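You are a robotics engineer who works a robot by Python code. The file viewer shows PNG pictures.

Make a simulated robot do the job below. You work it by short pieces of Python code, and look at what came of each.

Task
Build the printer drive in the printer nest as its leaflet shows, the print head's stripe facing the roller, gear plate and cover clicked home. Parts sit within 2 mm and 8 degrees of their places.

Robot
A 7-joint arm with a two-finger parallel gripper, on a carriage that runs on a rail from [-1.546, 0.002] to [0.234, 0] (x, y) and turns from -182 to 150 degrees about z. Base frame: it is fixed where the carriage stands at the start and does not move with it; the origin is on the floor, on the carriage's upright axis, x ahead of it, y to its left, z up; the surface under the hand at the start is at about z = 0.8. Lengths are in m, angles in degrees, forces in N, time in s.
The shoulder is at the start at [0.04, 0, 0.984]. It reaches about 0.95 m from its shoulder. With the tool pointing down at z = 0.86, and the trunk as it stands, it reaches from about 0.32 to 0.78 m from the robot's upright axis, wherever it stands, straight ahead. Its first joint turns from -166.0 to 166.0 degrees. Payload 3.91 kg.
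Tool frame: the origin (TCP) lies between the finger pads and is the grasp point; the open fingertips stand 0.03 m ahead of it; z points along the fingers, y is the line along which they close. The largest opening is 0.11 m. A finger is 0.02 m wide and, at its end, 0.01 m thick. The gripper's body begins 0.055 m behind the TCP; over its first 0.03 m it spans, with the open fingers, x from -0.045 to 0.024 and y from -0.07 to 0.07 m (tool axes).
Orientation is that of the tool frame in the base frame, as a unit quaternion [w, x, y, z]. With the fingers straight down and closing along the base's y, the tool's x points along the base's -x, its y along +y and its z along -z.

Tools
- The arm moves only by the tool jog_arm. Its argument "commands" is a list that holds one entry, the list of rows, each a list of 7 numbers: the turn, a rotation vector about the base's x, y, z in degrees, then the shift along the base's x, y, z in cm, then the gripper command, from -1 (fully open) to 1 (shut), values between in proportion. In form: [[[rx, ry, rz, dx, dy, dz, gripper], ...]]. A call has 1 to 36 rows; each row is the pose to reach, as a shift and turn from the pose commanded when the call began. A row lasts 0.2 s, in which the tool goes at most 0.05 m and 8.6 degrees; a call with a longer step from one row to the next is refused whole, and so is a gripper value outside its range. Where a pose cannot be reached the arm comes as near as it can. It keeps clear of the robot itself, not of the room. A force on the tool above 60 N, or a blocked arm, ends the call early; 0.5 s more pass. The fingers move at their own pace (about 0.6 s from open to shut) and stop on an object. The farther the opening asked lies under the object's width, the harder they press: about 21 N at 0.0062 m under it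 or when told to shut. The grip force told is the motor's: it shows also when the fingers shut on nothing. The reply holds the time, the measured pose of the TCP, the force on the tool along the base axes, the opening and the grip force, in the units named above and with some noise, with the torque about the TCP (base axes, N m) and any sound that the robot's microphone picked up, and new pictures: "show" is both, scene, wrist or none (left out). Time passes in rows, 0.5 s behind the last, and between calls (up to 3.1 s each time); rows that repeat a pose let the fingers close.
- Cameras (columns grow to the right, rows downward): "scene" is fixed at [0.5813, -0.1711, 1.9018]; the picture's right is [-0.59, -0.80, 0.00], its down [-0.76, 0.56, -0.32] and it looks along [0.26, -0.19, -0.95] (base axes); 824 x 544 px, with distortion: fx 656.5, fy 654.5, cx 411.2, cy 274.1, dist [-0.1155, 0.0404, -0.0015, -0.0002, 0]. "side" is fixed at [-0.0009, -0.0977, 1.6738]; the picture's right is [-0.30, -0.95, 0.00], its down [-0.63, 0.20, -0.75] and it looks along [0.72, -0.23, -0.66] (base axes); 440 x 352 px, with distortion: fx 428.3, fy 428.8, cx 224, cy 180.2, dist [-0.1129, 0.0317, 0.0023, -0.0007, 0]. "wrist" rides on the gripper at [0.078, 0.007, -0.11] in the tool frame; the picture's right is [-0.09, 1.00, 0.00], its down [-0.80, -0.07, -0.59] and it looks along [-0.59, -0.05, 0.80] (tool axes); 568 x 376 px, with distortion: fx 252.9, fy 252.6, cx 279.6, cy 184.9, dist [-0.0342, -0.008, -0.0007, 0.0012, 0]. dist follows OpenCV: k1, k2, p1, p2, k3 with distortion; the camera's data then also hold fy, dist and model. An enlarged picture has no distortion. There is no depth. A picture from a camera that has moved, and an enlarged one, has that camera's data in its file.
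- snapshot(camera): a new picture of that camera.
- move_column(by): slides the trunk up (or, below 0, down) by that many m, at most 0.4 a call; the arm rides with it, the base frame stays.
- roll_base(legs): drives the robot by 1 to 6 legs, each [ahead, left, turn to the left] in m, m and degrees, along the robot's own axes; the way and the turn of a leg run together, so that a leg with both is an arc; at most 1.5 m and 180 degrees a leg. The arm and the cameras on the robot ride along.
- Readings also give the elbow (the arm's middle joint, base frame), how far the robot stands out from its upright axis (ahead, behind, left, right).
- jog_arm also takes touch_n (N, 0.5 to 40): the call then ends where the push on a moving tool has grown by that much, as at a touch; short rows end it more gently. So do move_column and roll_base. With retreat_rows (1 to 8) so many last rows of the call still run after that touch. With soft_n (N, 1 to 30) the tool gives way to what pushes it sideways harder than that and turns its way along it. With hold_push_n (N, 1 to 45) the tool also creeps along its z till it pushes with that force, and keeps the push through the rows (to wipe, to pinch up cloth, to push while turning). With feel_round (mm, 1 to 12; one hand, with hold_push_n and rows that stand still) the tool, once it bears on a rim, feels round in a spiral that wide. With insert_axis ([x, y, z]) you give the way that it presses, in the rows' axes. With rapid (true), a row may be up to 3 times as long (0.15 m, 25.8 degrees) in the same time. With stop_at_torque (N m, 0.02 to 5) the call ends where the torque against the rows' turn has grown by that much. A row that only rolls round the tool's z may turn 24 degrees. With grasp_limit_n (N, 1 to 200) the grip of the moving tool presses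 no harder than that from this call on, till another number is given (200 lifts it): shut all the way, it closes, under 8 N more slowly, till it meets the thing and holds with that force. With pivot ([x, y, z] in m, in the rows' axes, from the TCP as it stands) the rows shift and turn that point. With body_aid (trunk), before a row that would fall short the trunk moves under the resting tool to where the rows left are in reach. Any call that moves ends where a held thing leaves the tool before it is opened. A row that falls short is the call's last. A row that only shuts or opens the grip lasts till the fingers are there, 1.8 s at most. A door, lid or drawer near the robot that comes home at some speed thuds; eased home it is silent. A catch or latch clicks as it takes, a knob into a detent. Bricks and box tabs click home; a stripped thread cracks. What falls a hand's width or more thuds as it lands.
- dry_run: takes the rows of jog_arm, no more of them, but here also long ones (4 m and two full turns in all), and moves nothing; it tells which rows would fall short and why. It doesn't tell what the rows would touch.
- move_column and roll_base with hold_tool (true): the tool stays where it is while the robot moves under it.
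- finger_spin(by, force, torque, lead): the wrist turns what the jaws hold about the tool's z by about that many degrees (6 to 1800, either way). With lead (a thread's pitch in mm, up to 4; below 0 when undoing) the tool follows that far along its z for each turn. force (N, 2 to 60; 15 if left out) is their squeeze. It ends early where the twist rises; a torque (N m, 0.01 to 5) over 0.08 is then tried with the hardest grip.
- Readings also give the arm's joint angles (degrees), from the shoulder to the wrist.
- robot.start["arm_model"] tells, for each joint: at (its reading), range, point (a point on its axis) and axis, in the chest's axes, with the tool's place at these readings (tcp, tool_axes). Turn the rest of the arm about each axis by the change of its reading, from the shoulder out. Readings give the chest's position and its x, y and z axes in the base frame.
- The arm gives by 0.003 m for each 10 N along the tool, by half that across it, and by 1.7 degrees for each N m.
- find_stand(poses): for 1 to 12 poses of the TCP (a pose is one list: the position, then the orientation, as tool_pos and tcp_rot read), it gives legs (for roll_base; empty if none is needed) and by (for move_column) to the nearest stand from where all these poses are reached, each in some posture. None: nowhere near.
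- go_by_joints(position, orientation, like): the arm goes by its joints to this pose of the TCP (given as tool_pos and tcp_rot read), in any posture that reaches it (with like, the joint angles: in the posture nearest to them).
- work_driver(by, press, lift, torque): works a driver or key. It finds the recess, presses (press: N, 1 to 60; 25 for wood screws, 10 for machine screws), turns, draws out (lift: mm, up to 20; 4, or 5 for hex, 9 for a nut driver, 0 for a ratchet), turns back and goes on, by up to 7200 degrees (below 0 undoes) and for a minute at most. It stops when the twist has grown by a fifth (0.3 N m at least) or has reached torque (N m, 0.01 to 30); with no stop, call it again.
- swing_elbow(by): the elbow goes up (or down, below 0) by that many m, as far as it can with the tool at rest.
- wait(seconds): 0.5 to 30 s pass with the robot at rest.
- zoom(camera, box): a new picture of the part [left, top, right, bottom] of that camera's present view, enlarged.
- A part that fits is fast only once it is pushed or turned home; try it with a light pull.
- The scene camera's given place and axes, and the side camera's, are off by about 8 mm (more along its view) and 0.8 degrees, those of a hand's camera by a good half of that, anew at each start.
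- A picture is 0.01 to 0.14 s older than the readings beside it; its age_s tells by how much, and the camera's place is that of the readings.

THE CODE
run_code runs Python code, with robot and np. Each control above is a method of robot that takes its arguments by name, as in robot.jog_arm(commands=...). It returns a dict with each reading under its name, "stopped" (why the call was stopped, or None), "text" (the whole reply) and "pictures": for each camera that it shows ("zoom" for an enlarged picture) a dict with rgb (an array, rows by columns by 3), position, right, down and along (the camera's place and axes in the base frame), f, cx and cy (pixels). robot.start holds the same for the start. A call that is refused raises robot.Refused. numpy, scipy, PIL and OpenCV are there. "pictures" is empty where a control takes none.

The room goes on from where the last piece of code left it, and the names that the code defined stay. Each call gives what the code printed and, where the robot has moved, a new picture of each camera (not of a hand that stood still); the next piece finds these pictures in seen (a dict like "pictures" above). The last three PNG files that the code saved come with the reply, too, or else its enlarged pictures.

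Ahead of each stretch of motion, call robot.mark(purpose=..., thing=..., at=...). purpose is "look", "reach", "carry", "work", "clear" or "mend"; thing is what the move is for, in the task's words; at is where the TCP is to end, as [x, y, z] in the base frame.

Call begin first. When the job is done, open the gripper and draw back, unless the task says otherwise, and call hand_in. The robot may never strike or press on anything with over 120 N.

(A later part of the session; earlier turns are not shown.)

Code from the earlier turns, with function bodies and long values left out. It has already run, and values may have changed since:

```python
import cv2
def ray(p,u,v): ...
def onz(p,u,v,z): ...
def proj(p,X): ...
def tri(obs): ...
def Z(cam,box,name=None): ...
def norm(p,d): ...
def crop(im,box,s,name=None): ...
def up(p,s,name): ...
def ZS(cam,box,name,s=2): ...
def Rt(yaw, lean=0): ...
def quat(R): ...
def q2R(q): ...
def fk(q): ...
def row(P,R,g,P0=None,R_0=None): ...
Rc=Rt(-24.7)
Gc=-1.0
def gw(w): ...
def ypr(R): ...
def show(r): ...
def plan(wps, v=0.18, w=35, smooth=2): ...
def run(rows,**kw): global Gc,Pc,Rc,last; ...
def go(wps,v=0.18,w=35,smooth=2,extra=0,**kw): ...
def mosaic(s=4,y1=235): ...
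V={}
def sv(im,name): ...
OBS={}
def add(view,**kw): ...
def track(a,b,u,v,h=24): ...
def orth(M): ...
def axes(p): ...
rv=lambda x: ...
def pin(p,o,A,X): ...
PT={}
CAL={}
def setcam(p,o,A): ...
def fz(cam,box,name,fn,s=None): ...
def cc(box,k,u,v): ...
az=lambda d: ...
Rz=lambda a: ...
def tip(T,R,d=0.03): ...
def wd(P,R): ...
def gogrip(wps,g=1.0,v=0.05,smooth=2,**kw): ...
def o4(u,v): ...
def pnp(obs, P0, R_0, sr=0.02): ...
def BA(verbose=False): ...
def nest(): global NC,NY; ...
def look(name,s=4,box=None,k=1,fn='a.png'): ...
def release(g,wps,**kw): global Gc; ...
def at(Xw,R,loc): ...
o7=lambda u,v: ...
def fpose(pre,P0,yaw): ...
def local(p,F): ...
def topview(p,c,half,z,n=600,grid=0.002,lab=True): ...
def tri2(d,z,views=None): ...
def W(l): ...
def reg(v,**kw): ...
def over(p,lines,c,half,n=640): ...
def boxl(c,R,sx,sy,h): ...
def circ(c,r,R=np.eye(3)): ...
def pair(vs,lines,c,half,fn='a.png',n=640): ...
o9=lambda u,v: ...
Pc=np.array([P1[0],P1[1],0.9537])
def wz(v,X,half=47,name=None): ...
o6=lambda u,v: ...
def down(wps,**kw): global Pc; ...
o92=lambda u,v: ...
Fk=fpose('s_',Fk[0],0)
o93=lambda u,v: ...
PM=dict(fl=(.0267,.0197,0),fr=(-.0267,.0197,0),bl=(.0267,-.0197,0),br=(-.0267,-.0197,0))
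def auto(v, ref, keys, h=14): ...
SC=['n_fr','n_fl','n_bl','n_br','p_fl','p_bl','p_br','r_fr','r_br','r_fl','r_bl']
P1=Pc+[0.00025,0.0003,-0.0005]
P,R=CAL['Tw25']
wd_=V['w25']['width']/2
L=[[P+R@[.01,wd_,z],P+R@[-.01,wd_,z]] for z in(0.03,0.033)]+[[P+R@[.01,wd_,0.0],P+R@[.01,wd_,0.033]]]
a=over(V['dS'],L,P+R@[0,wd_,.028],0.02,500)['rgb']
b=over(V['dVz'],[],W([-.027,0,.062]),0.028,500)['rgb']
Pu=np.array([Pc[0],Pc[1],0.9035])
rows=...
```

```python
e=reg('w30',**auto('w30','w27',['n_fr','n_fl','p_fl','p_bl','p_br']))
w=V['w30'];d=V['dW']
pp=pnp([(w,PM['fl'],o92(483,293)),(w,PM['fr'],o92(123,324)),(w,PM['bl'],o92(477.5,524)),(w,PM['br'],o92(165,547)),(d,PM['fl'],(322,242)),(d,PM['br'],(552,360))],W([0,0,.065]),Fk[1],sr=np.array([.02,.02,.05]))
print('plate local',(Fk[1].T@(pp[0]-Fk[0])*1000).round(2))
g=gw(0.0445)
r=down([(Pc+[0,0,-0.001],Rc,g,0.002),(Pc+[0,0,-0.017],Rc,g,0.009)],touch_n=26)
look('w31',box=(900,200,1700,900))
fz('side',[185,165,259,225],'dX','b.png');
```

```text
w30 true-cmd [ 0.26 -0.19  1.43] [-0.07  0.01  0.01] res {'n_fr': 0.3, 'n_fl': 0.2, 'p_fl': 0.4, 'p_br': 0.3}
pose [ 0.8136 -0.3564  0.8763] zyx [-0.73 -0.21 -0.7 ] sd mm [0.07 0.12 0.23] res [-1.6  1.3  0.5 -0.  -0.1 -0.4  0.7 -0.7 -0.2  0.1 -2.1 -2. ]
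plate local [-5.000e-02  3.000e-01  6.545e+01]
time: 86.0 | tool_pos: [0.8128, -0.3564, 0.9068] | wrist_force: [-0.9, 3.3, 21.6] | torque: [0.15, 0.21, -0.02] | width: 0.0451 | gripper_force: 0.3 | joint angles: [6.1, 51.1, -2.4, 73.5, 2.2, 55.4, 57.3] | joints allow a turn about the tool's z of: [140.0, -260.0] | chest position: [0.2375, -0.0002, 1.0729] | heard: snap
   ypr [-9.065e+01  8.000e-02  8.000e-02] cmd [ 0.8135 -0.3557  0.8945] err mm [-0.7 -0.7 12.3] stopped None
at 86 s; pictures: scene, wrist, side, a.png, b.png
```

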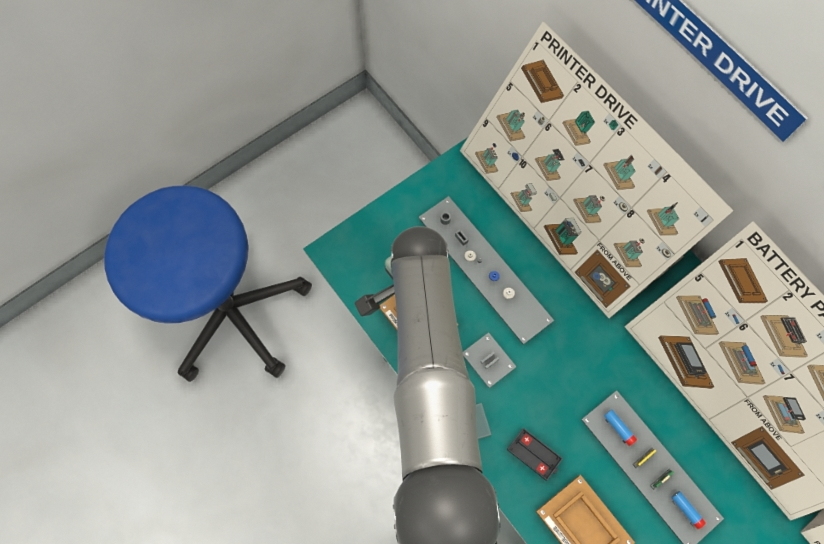

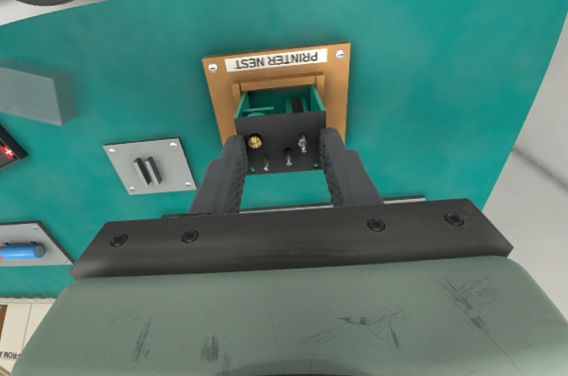

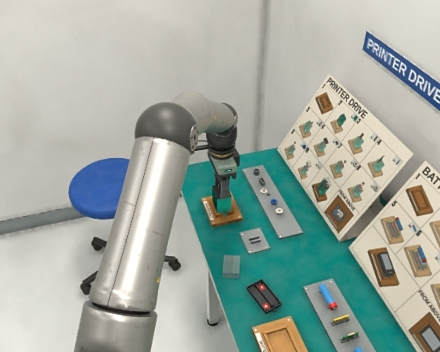

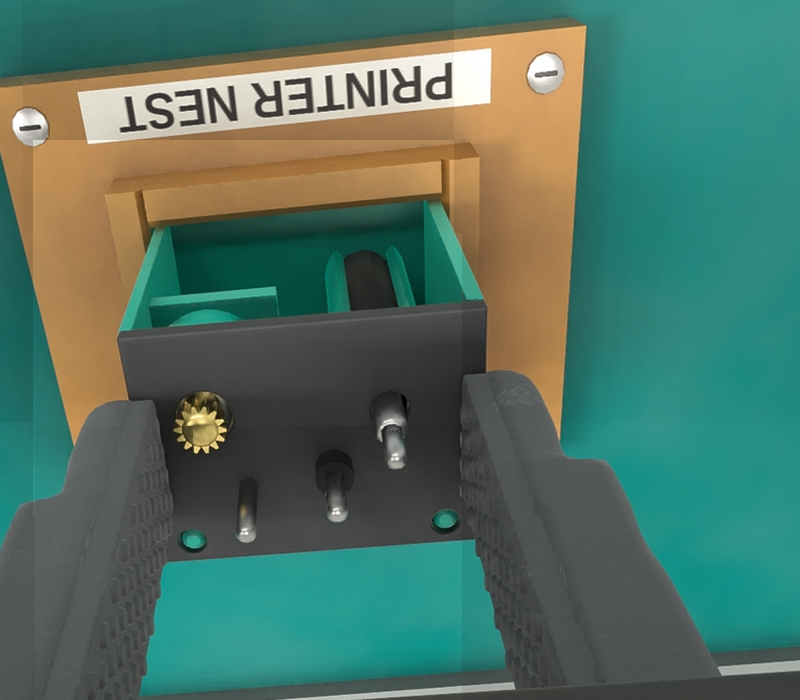

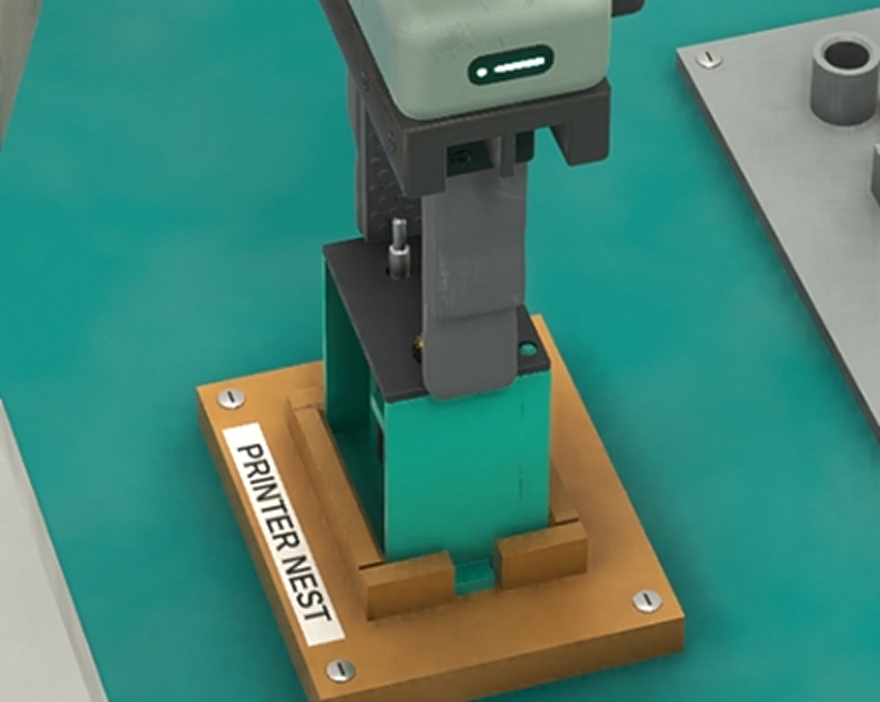

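```python
e=reg('w31',**auto('w31','w27',['n_fr','n_fl','p_fl','p_bl','p_br']));print('tip length',CAL['Tw31'][0][2]-W([0,0,.064])[2])
Pup=np.array([Pc[0],Pc[1],0.934])
robot.mark(purpose='clear',thing='gear plate',at=Pup.tolist())
go([(Pup,Rc,Gc)],v=0.05,smooth=1)
look('w32',box=(900,200,1700,900),fn='c.png')
def teeth(p,c,z,r0,r1):
    best=(0,0,0)
    for r in np.linspace(r0,r1,25):
        t=np.linspace(0,2*np.pi,720,endpoint=False);uv=proj(p,np.stack([c[0]+r*np.cos(t),c[1]+r*np.sin(t),0*t+z],1)).astype('f')
        s=cv2.remap(cv2.cvtColor(p['rgb'],cv2.COLOR_RGB2GRAY),uv[None,:,0],uv[None,:,1],cv2.INTER_LINEAR)[0].astype(float)
        F=np.abs(np.fft.rfft(s));lo=25 if r0>0.006 else 9;k=lo+F[lo:70].argmax()
        if F[k]>best[0]: best=(F[k],k,round(r*1000,2))
    return best[1:]
ims=[]
for g_,vs in(('gA',('w8','w9','sB')),('gB',('w8','w20','sC'))):
    for v in vs: print(g_,v,teeth(V[v],PT[g_],PT[g_][2]-0.0068,.009,.012),teeth(V[v],PT[g_],PT[g_][2],.003,.005))
    c=PT[g_];ims.append(np.hstack([over(V[v],[circ(c,.0043),circ(c-[0,0,.0068],.0107),circ(c-[0,0,.0107],.0107)],c-[0,0,.005],0.015,420)['rgb'] for v in vs]))
sv(np.vstack(ims),'a.png')
crop(V['w8']['rgb'],(420,820,600,960),5,'b.png');
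```

```text
w31 true-cmd [ 0.41 -0.65 11.35] [-0.03 -0.06  0.08] res {'n_fr': 0.6, 'n_fl': 0.7}
tip length 0.030956280507783096
time: 87.5 | tool_pos: [0.813, -0.3564, 0.9341] | wrist_force: [-0.5, 0.7, 0.5] | torque: [0.01, -0.03, 0.02] | width: 0.045 | gripper_force: 0.1 | joint angles: [6.0, 48.6, -2.6, 73.1, 2.2, 58.2, 57.2] | joints allow a turn about the tool's z of: [140.0, -260.0] | chest position: [0.2377, -0.001, 1.0745]
   ypr [-9.081e+01  8.000e-02  8.000e-02] cmd [ 0.8135 -0.3557  0.934 ] err mm [-0.5 -0.7  0.1] stopped None
gA w8 (np.int64(39), np.float64(9.75)) (np.int64(16), np.float64(3.92))
gA w9 (np.int64(39), np.float64(9.88)) (np.int64(16), np.float64(3.83))
gA sB (np.int64(39), np.float64(9.75)) (np.int64(16), np.float64(3.92))
gB w8 (np.int64(39), np.float64(9.75)) (np.int64(16), np.float64(3.92))
gB w20 (np.int64(39), np.float64(9.75)) (np.int64(16), np.float64(3.83))
gB sC (np.int64(39), np.float64(9.75)) (np.int64(16), np.float64(3.92))
at 87 s; pictures: scene, wrist, side, c.png, a.png, b.png
```

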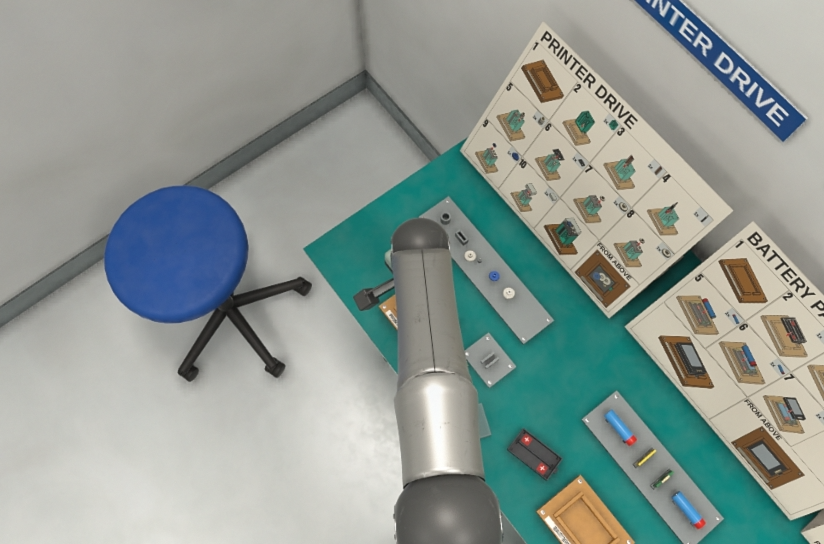

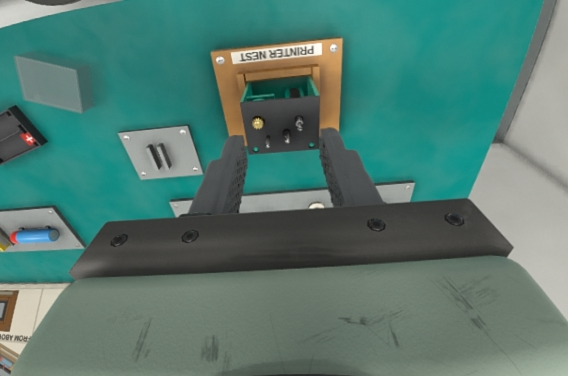

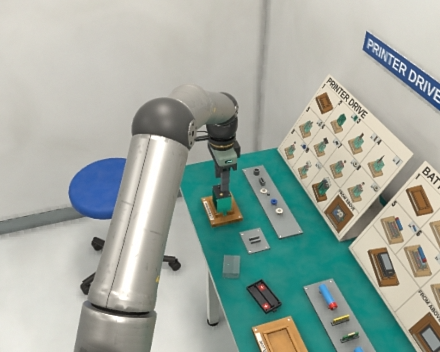

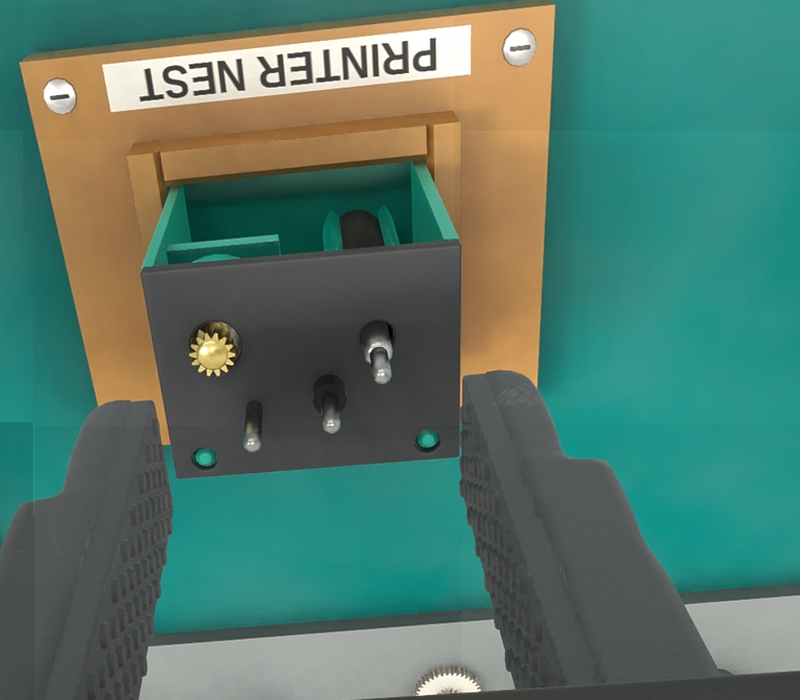

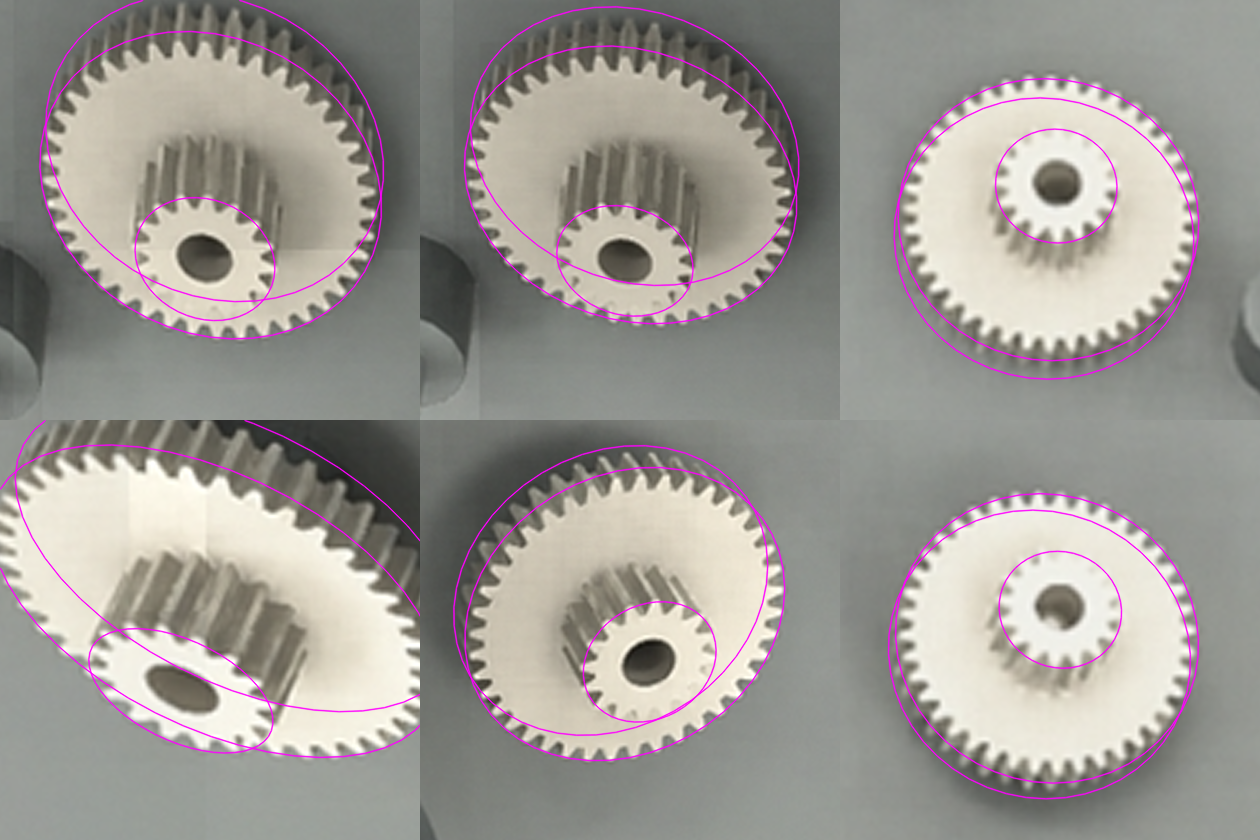

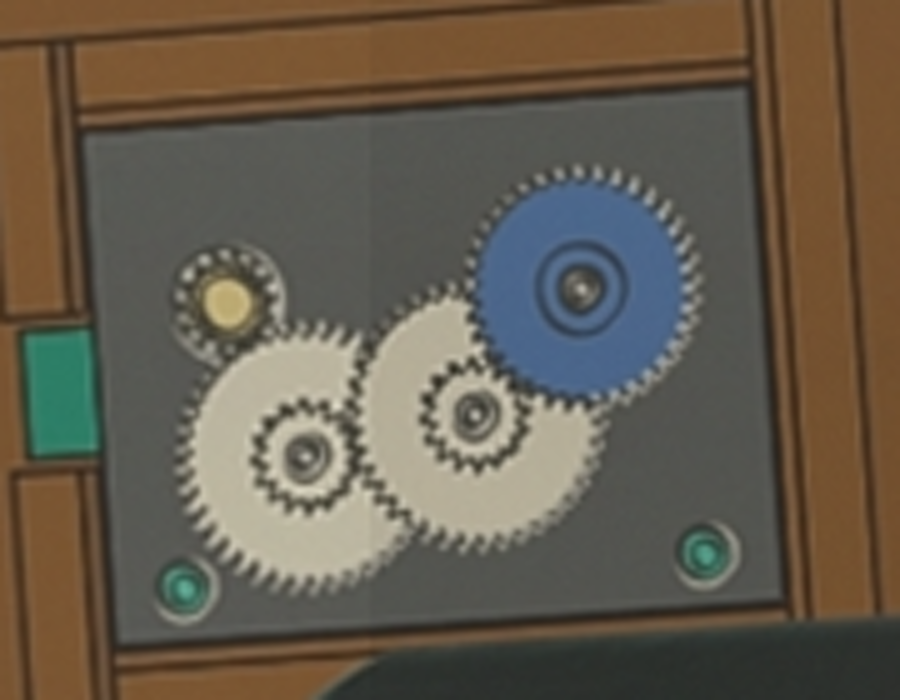

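```python
e=reg('w32',**auto('w32','w27',['n_fr','n_fl','p_fl','p_bl','p_br']))
print('leaflet foot',onz(V['w8'],1737,636,0.799))
RA=Rt(5,7);PA=at([PT['gA'][0],PT['gA'][1],0.8090],RA,[0,0,0.031]);print(wd(PA,RA))
robot.mark(purpose='reach',thing='first white gear',at=PA.tolist())
go([(Pc+[0.006,-0.055,0.0],Rt(-58,2),gw(0.035)),(PA+[0,0.002,0.028],RA,gw(0.02)),(PA+[0,0,0.014],RA,gw(0.02),0.025)],v=0.13,w=40,smooth=3)
look('w33',box=(500,0,1900,900))
fz('scene',[385,275,455,335],'sI','b.png');fz('side',[185,165,259,225],'dY','c.png');
```

```text
w32 true-cmd [ 0.12 -1.04  1.01] [-0.08 -0.01  0.01] res {'n_fr': 0.2, 'n_fl': 0.1, 'p_fl': 0.1, 'p_br': 0.3}
leaflet foot [ 1.0256507  -0.61884913  0.799     ]
0.7266226586202768
time: 91.2 | tool_pos: [0.8421, -0.499, 0.8535] | wrist_force: [0.0, 0.2, 0.1] | torque: [0.04, 0.01, 0.04] | width: 0.0201 | gripper_force: 0.2 | joint angles: [22.4, 74.4, 17.9, 36.4, -13.4, 65.6, -42.6] | joints allow a turn about the tool's z of: [230.0, -140.0] | chest position: [0.2378, -0.001, 1.0745]
   ypr [ 4.94  7.11 -0.08] cmd [ 0.8415 -0.4983  0.8538] err mm [ 0.6 -0.7 -0.3] stopped None
at 91 s; pictures: scene, wrist, side, a.png, b.png, c.png
```

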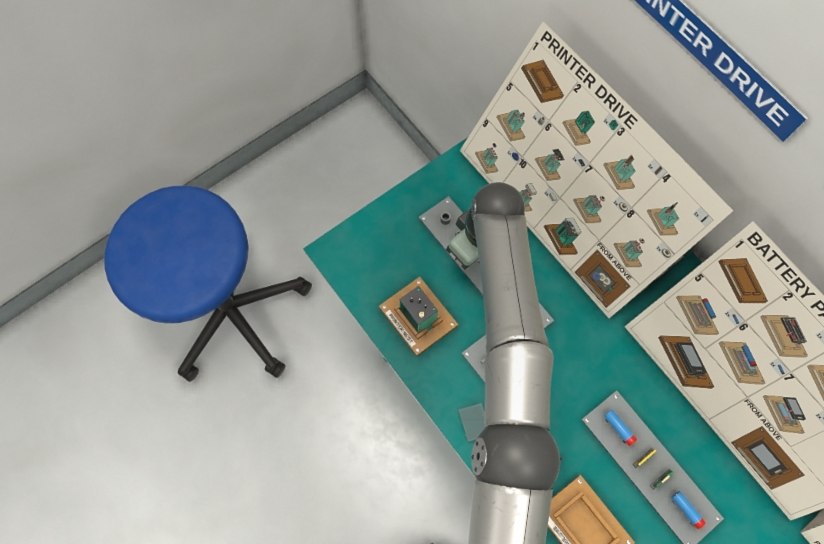

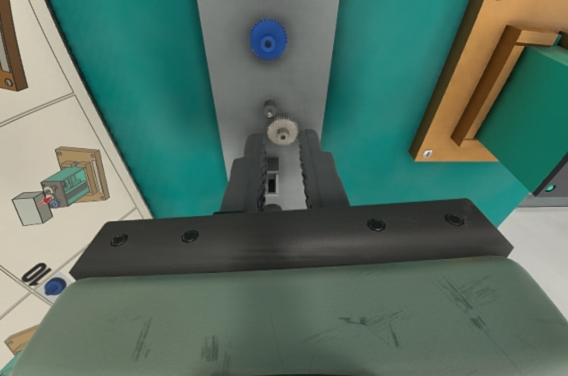

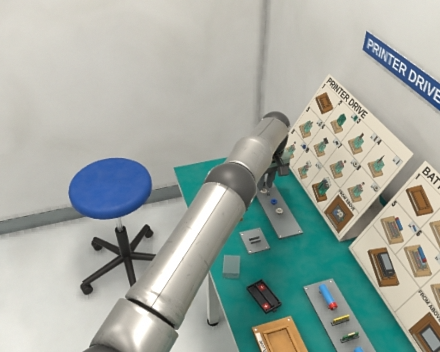

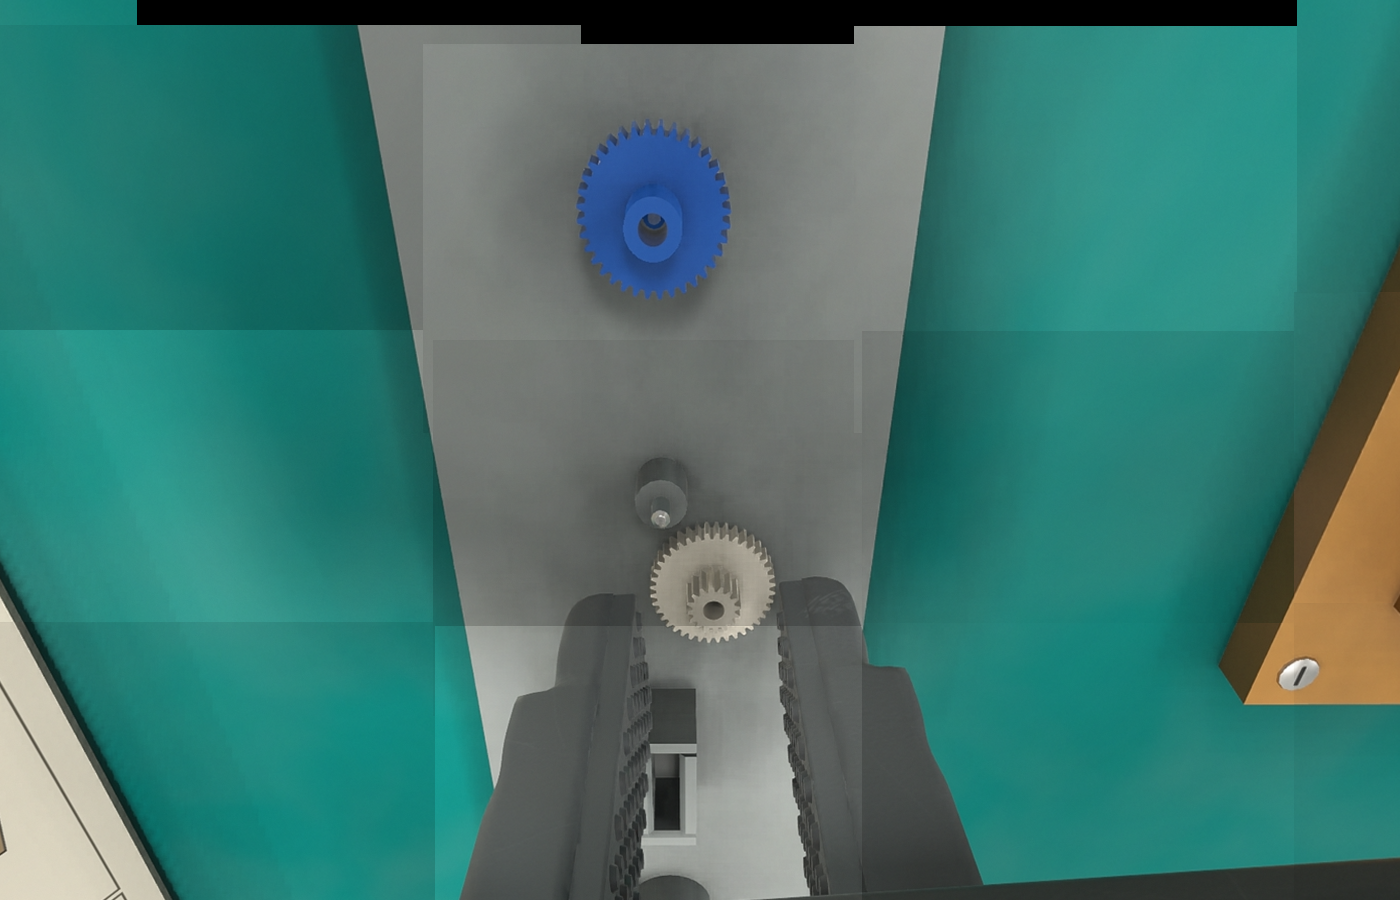

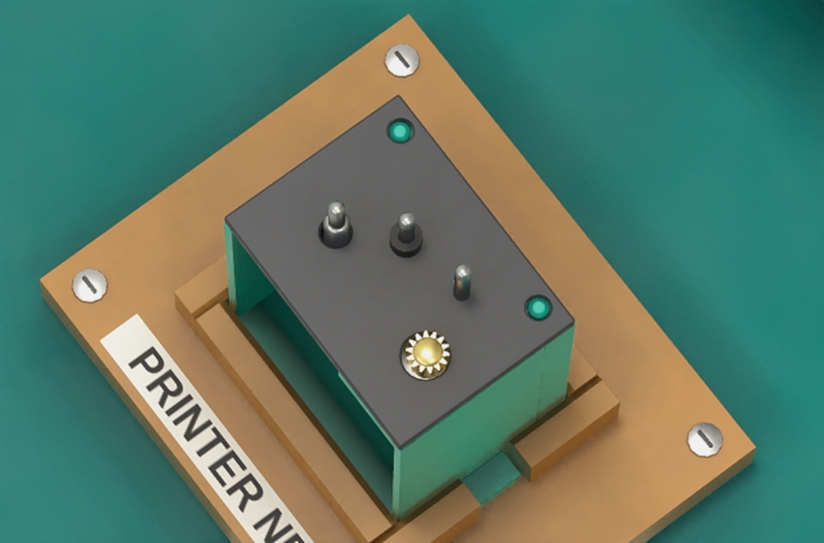

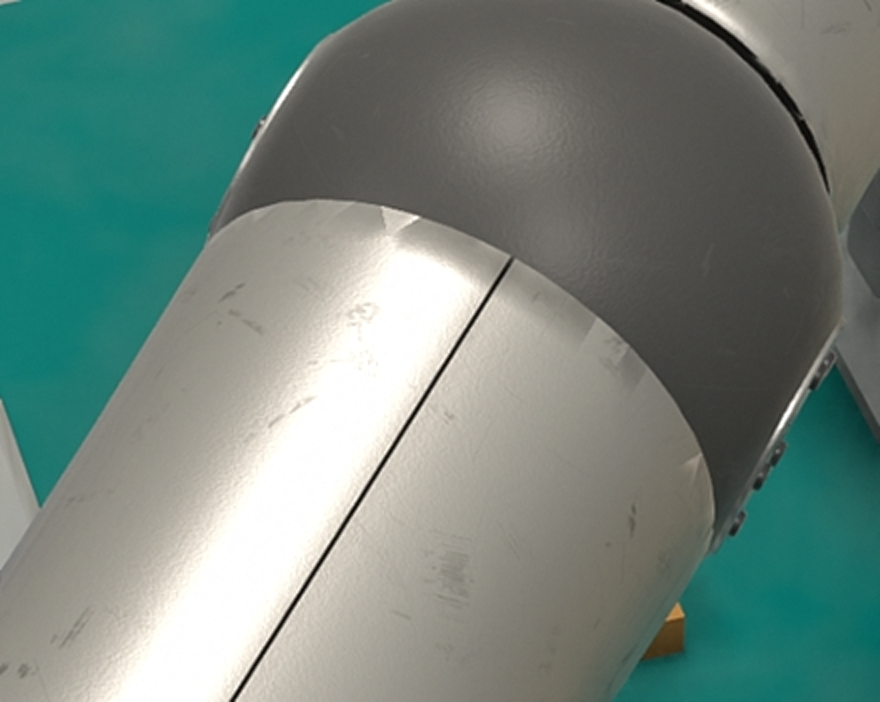

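```python
o5=lambda u,v:(u+500,v)
e=reg('w33',gA=o5(713.5,610),gBlue=o5(653,229.5),peg=o5(660,520),n_bl=o5(1301,676))
w=V['w32'];d=V['sI']
Fq=pnp([(w,PM['fl'],o92(462,243)),(w,PM['fr'],o92(141,272)),(w,PM['bl'],o92(459,457)),(w,PM['br'],o92(178,478)),(d,PM['fl'],(225,218)),(d,PM['bl'],(398,95.5)),(d,PM['br'],(575.5,322)),(d,PM['fr'],(402,446))],W([0,0,.064]),Fk[1],sr=np.array([.002,.002,.05]))
WP=lambda l:Fq[0]+Fq[1]@np.array(l,float)
for n,a,b in(('pin1',(463,271),o92(252.5,443)),('pin2',(407.5,219.5),o92(332,425)),('roll',(336,208.5),o92(383,375))):
    X,r_=tri([(d,*a),(w,*b)]);print(n,(Fq[1].T@(X-Fq[0])*1000).round(2),r_)
assert np.abs(e).max()<0.0025
gogrip([(PA-e,RA,gw(0.015))],v=0.025,grasp_limit_n=15)
look('w34',box=(900,400,1500,900));
```

```text
w33 true-cmd [-0.1  -0.5   0.05] [ 0.04 -0.08 -0.21] res {'gA': 0.9, 'gBlue': 0.7, 'peg': 3.4, 'n_bl': 0.5}
pose [ 0.8135 -0.3568  0.8751] zyx [-0.69 -0.04  0.01] sd mm [0.06 0.09 0.25] res [-2.5  0.8 -0.2 -0.4 -0.6 -1.6 -0.8 -0.3  0.8 -0.6  0.6 -0.8 -1.2 -2.6
 -1.6 -0.3]
pin1 [-10.36  -6.33  14.47] [0.0001 0.0001]
pin2 [ 3.34 -4.13 14.47] [0.0001 0.0001]
roll [12.01  5.46 17.51] [0.0002 0.0002]
time: 93.6 | tool_pos: [0.8417, -0.4989, 0.8408] | wrist_force: [0.9, 0.1, 0.1] | torque: [0.0, 0.01, -0.02] | width: 0.0058 | gripper_force: 12.5 | joint angles: [22.4, 75.1, 17.8, 37.2, -13.5, 64.1, -42.6] | joints allow a turn about the tool's z of: [230.0, -140.0] | chest position: [0.2377, -0.001, 1.0745]
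   ypr [ 4.94  7.11 -0.08] cmd [ 0.8416 -0.4978  0.8397] err mm [ 0.1 -1.1  1.1] stopped None
at 94 s; pictures: scene, wrist, side, a.png
```

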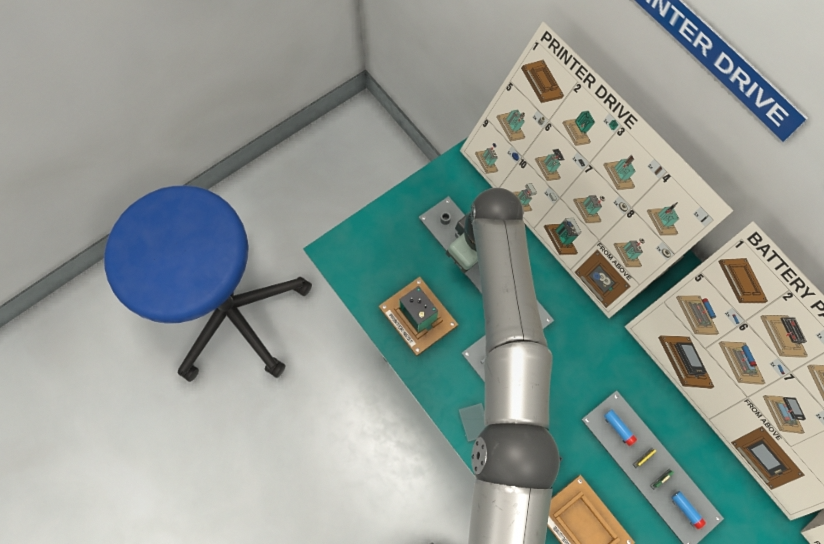

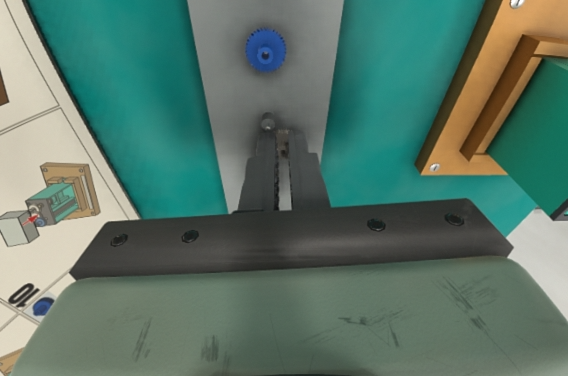

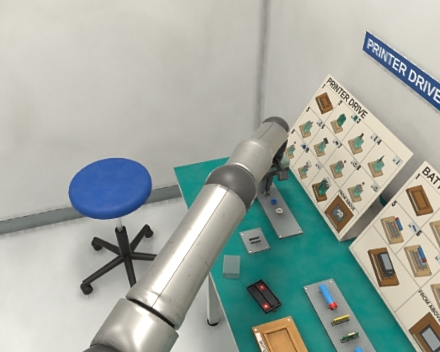

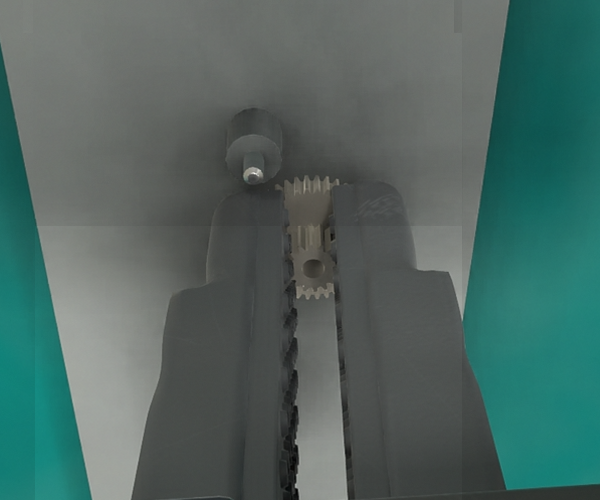

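```python
OBS.pop(('w33','peg'))
e=reg('w34',**auto('w34','w33',['gBlue','n_bl']),**auto('w34','w25',['n_br']))
def inhand(v,uv,z):
    P,R=CAL['T'+v];X=onz(V[v],*uv,z);l=R.T@(X-P);print('world',X.round(4),'in hand',(l*1000).round(2));return l
gl=inhand('w34',(1214,668.5),PT['gA'][2])
PIN1=[-0.0104,-0.0063];PIN2=[0.00335,-0.0041]
RA2=Rt(28,7)
Pt=at(WP(PIN1+[0.0277]),RA2,gl)-[0,-0.0006,0.0005]
robot.mark(purpose='carry',thing='first white gear',at=(Pt-[0,0,0.0173]).tolist())
go([(Pc+[0,0,0.018],RA,1,0.05),(Pc+[-0.014,0.045,0.095],Rt(16,7),1),(Pt+[0,0,0.01],RA2,1),(Pt,RA2,1,0.012)],v=0.12,smooth=2)
look('w35',box=(700,200,1700,900))
fz('side',[195,170,245,210],'dZ','b.png');
```

```text
w34 true-cmd [-1.59 -0.16  0.22] [ 0.   -0.09 -0.2 ] res {'gBlue': 0.4, 'n_bl': 0.5}
world [ 0.8453 -0.4975  0.8137] in hand [-2.1   0.04 26.71]
time: 96.9 | tool_pos: [0.7985, -0.3646, 0.9292] | wrist_force: [0.4, 0.0, -1.1] | torque: [0.02, -0.02, 0.0] | width: 0.0058 | gripper_force: 12.4 | joint angles: [26.5, 49.1, 25.6, 78.7, -16.5, 53.0, -52.7] | joints allow a turn about the tool's z of: [260.0, -140.0] | chest position: [0.2388, -0.0002, 1.0757]
   ypr [28.3   6.84 -0.07] cmd [ 0.7983 -0.3649  0.9286] err mm [0.2 0.3 0.6] stopped None
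at 97 s; pictures: scene, wrist, side, a.png, b.png
```

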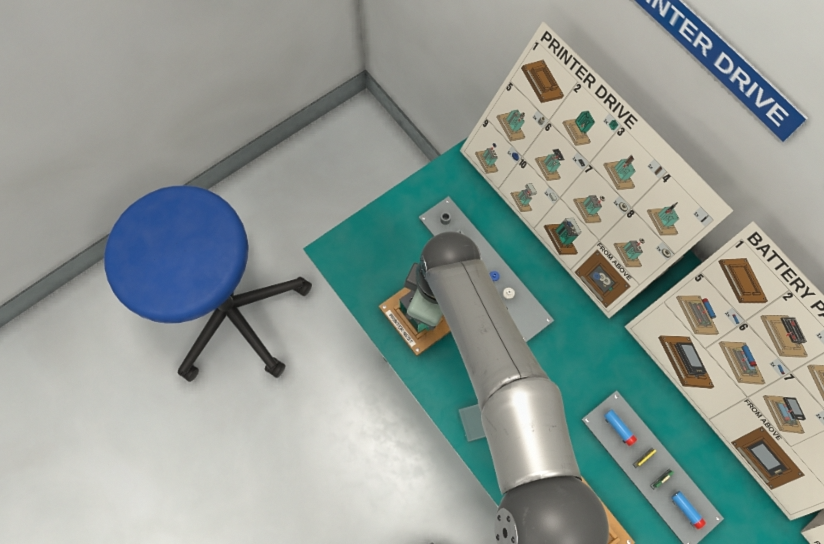

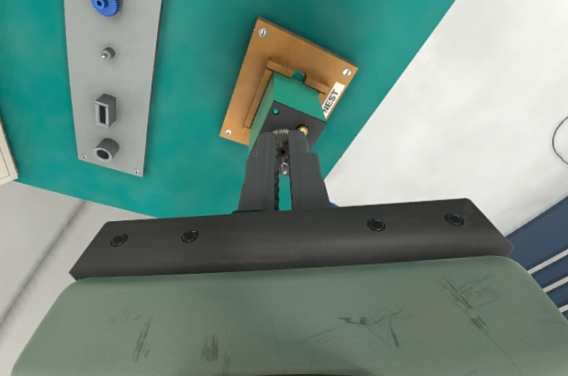

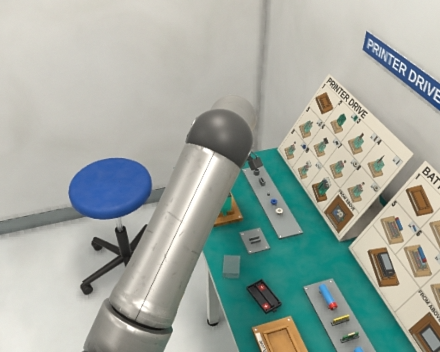

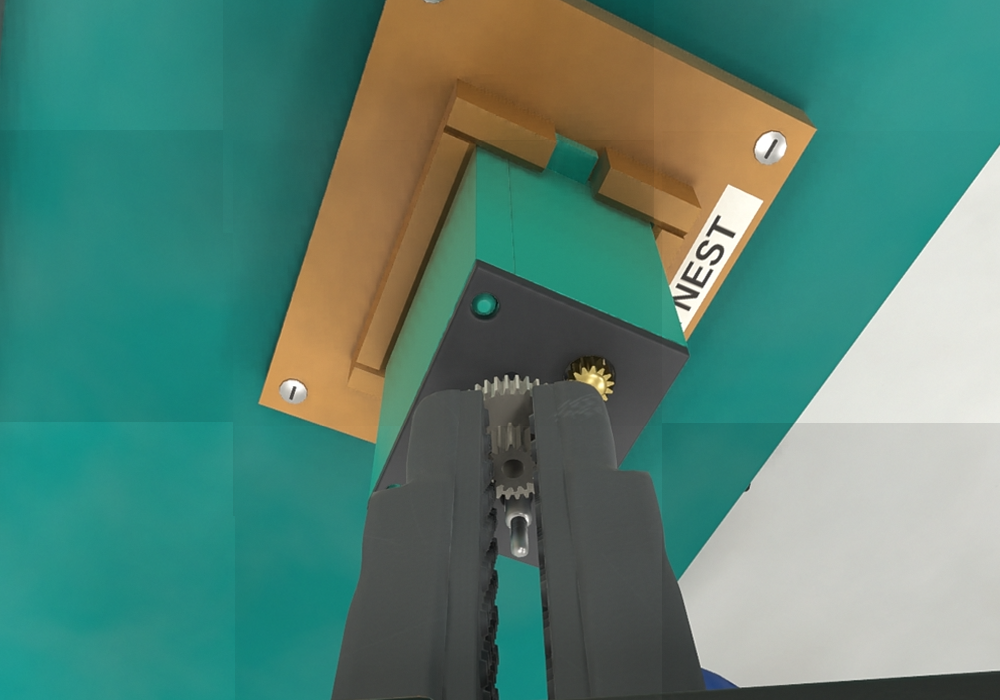

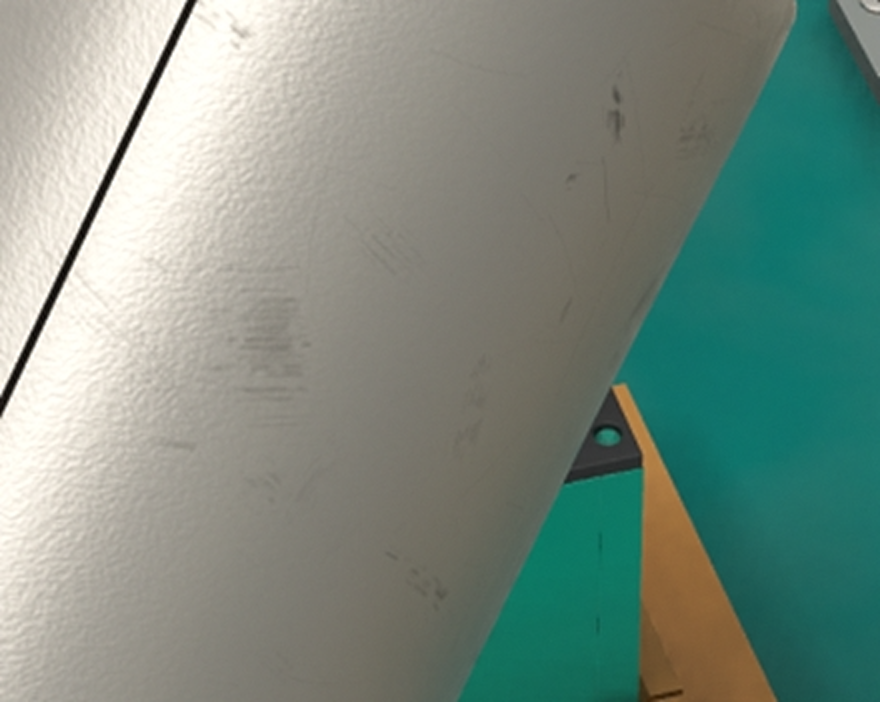

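```python
o72=lambda u,v:(u+700,v+200)
for k in PM: PT['u_'+k]=WP(PM[k])
PT['u_roll']=WP([0.01201,0.00546,0.0175])
a={**auto('w35','w7',['n_fr','n_br','n_bl']),**auto('w35','w8',['r_fl','r_bl'])};print(a)
e=reg('w35',**a,u_fr=o72(689,353),u_br=o72(475,267),u_roll=o72(520,549))
def gear_local(v,gl):
    P,R=CAL['T'+v];l=Fq[1].T@(P+R@gl-Fq[0]);print('gear top local',(l*1000).round(2),'px',proj(V[v],P+R@gl).round(1));return l
l=gear_local('w35',gl)
wz('w35',WP([-.012,0,0.01]),50)
L=boxl(WP([0,0,0]),Fq[1],.0534,.0394,0)[:1]+[circ(WP([-.0209,-.0159,0]),.0025),circ(WP([-.0159,.0061,0]),.0046),circ(WP(PIN1+[l[2]]),.00175),circ(PT['u_roll'],.0015)]
a=over(V['w35z'],L,WP([-.012,0,0.01]),0.028,900)['rgb'][130:770]
b=np.vstack([over(V['w35'],[circ(PT[k],.0005)],PT[k],0.006,160)['rgb'] for k in('n_br','n_bl','r_fl','r_bl')])
sv(np.hstack([a,b]),'a.png')
```

```text
{}
w35 true-cmd [-0.77 -0.98  1.68] [-0.06  0.02  0.07] res {'u_fr': 1.8, 'u_br': 2.9, 'u_roll': 3.1}
gear top local [-11.18  -6.71  28.88] px [[1214.   668.5]]
at 97 s; pictures: a.png
```

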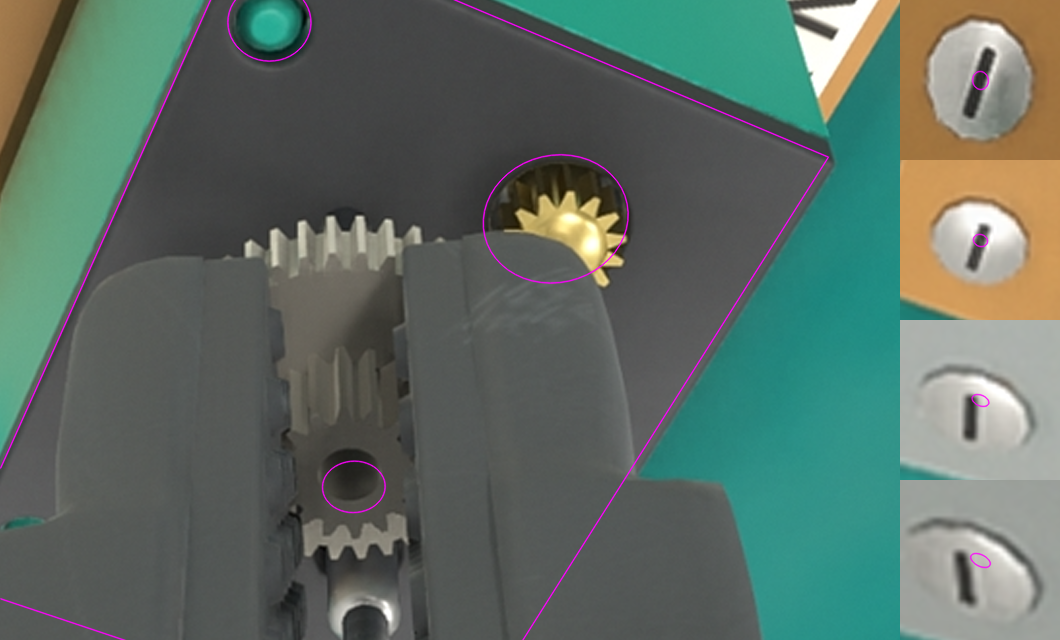

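```python
from scipy import ndimage as ndi
def slots(v,keys=SC):
    out={}
    for k in keys:
        X=PT[k]
        if (X-V[v]['position'])@V[v]['along']<0.05: continue
        u,w=proj(V[v],X)[0];H_,W_=V[v]['rgb'].shape[:2]
        if not(25<u<W_-25 and (50 if V[v]['cam']=='wrist' else 15)<w<H_-25): continue
        rgb=topview(V[v],X,0.005,X[2],101,0).astype(float);g=rgb.mean(2)
        cl=ndi.grey_closing(g,size=(25,1));dk=(cl-g)/(cl+1)
        yy,xx=np.mgrid[:101,:101];dk[(xx-50)**2+(yy-50)**2>42**2]=0
        if dk.max()<0.35: continue
        lab,n=ndi.label(dk>dk[35:66,35:66].max()*0.5)
        for i in range(1,n+1):
            m=lab==i;xs,ys=xx[m],yy[m]
            if 34<=np.ptp(xs)<=48 and 5<=np.ptp(ys)<=20 and m.sum()>0.7*np.ptp(xs)*np.ptp(ys) and abs(ys.mean()-50)<20 and cl[m].mean()>120:
                out[k]=tuple(proj(V[v],X+[(xs.mean()-50)*1e-4,-(ys.mean()-50)*1e-4,0])[0])
    return out
dd=[];n=0
for v in V:
    if 'Pm' in V[v] and 'T'+v in CAL:
        s=slots(v)
        for k in s:
            if (v,k) in OBS: dd.append(np.array(s[k])-OBS[(v,k)])
            else: n+=1
        add(v,**s)
print(len(dd),n,np.mean(dd,0),np.std(dd,0),slots('w35').keys(),slots('w34').keys())
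add('w32',u_fl=o92(462,243),u_fr=o92(141,272),u_bl=o92(459,457),u_br=o92(178,478),u_roll=o92(383,375),u_pin1=o92(252.5,443),u_pin2=o92(332,425),u_pgR=o92(204.5,457.5))
add('sI',u_fl=(225,218),u_bl=(398,95.5),u_br=(575.5,322),u_fr=(402,446),u_roll=(336,208.5),u_pin1=(463,271),u_pin2=(407.5,219.5),u_pgR=(538.5,307.5))
add('w35',u_pgR=o72(484.5,305))
import io,contextlib
def quiet(f,*a,tail=5):
    s=io.StringIO()
    with contextlib.redirect_stdout(s): f(*a)
    L=s.getvalue().strip().split('\n');print('\n'.join([L[0]]+[l for l in L[1:] if not l.startswith('  big')][-tail:]+[l for l in L if l.startswith('  big')]))
quiet(BA);nest()
def platepose(pre='u_'):
    global Fq
    Fq=pnp([(V[v],PM[k[2:]],OBS[(v,k)]) for v,k in OBS if k[:2]==pre and k[2:] in PM],Fq[0],Fq[1],sr=np.array([.002,.002,.05]))
platepose()
for k in('u_pin1','u_pin2','u_roll','u_pgR'): print(k,(Fq[1].T@(PT[k]-Fq[0])*1000).round(2))
print(PT['gA'],PT['gB'],PT['gBlue'])
gl=inhand('w34',(1214,668.5),PT['gA'][2]);l=gear_local('w35',gl)
```

```text
113 56 [-0.23749415  0.0152144 ] [0.59659178 0.59227029] dict_keys(['n_fr', 'n_bl', 'n_br', 'r_fl', 'r_bl']) dict_keys(['n_bl'])
mount [  72.21    3.23 -110.81] [-0.39  0.66 -0.34] sd [0.23 0.21 0.33] padhalf 9.66 fing rms 2.73
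w31 vs meas [ 1.01  0.35 -0.7 ] vs cmd [ 0.33 -0.35 11.6 ] [-0.08  0.01  0.1 ] rms 0.24
w32 vs meas [0.32 0.07 0.22] vs cmd [-0.17 -0.63  0.32] [-0.19 -0.04  0.08] rms 0.33
w33 vs meas [-0.44  0.56  0.37] vs cmd [ 0.2  -0.15  0.1 ] [-0.02 -0.07 -0.1 ] rms 0.12
w34 vs meas [-1.48  1.21 -0.88] vs cmd [-1.33  0.09  0.2 ] [-0.   -0.08 -0.12] rms 0.21
w35 vs meas [-0.57 -0.94 -0.49] vs cmd [-0.34 -0.62  0.12] [-0.01  0.12  0.02] rms 0.5
  big w1b motor [-1.1  3.1]
NC [ 0.8131 -0.3561  0.8113] -0.13
pose [ 0.8133 -0.3564  0.8748] zyx [-0.51 -0.09 -0.03] sd mm [0.05 0.05 0.15] res [-0.8  1.2  1.8 -1.2 -2.3  1.4  0.4  0.7 -0.2 -1.6  0.2  0.   0.7  0.3
  0.  -0.2 -1.2 -2.5 -1.1  0.2]
u_pin1 [-10.37  -6.27  14.52]
u_pin2 [ 3.35 -4.13 14.42]
u_roll [12.14  5.13 16.27]
u_pgR [-21.01 -15.86  -0.06]
[ 0.84517423 -0.49765573  0.81394285] [ 0.74800057 -0.50569081  0.82187565] [ 0.78809049 -0.5057501   0.82190644]
world [ 0.8453 -0.4971  0.8139] in hand [-1.9   0.12 26.41]
gear top local [-10.91  -6.77  27.95] px [[1214.   668.5]]
at 97 s; pictures: none, as the robot has not moved
```

```python
PIN1=[-0.01037,-0.00627];PIN2=[0.00335,-0.00413]
go([(Pc+[0.0007,0.0007,-0.0013],Rc,1,0.003)])
def lookreg(name,**kw):
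    look(name,**kw);return reg(name,**slots(name))
lookreg('w36',box=(1000,400,1500,850));l=gear_local('w36',gl)
```

```text
time: 98.0 | tool_pos: [0.798, -0.3653, 0.9277] | wrist_force: [0.5, 0.2, -0.3] | torque: [0.04, 0.02, -0.02] | width: 0.0058 | gripper_force: 12.6 | joint angles: [26.4, 49.2, 25.6, 78.8, -16.5, 52.8, -52.6] | joints allow a turn about the tool's z of: [260.0, -140.0] | chest position: [0.2388, -0.0002, 1.0757]
   ypr [28.3   6.84 -0.07] cmd [ 0.799  -0.3642  0.9273] err mm [-1.  -1.1  0.4] stopped None
w36 true-cmd [-0.43 -0.29 -0.3 ] [-0.03  0.12  0.03] res {'n_fr': 0.2, 'n_bl': 0.1, 'n_br': 0.4, 'r_fl': 0.3, 'r_bl': 0.3}
gear top local [-10.32  -5.74  26.23] px [[1214.   668.5]]
at 98 s; pictures: scene, wrist, side, a.png
```

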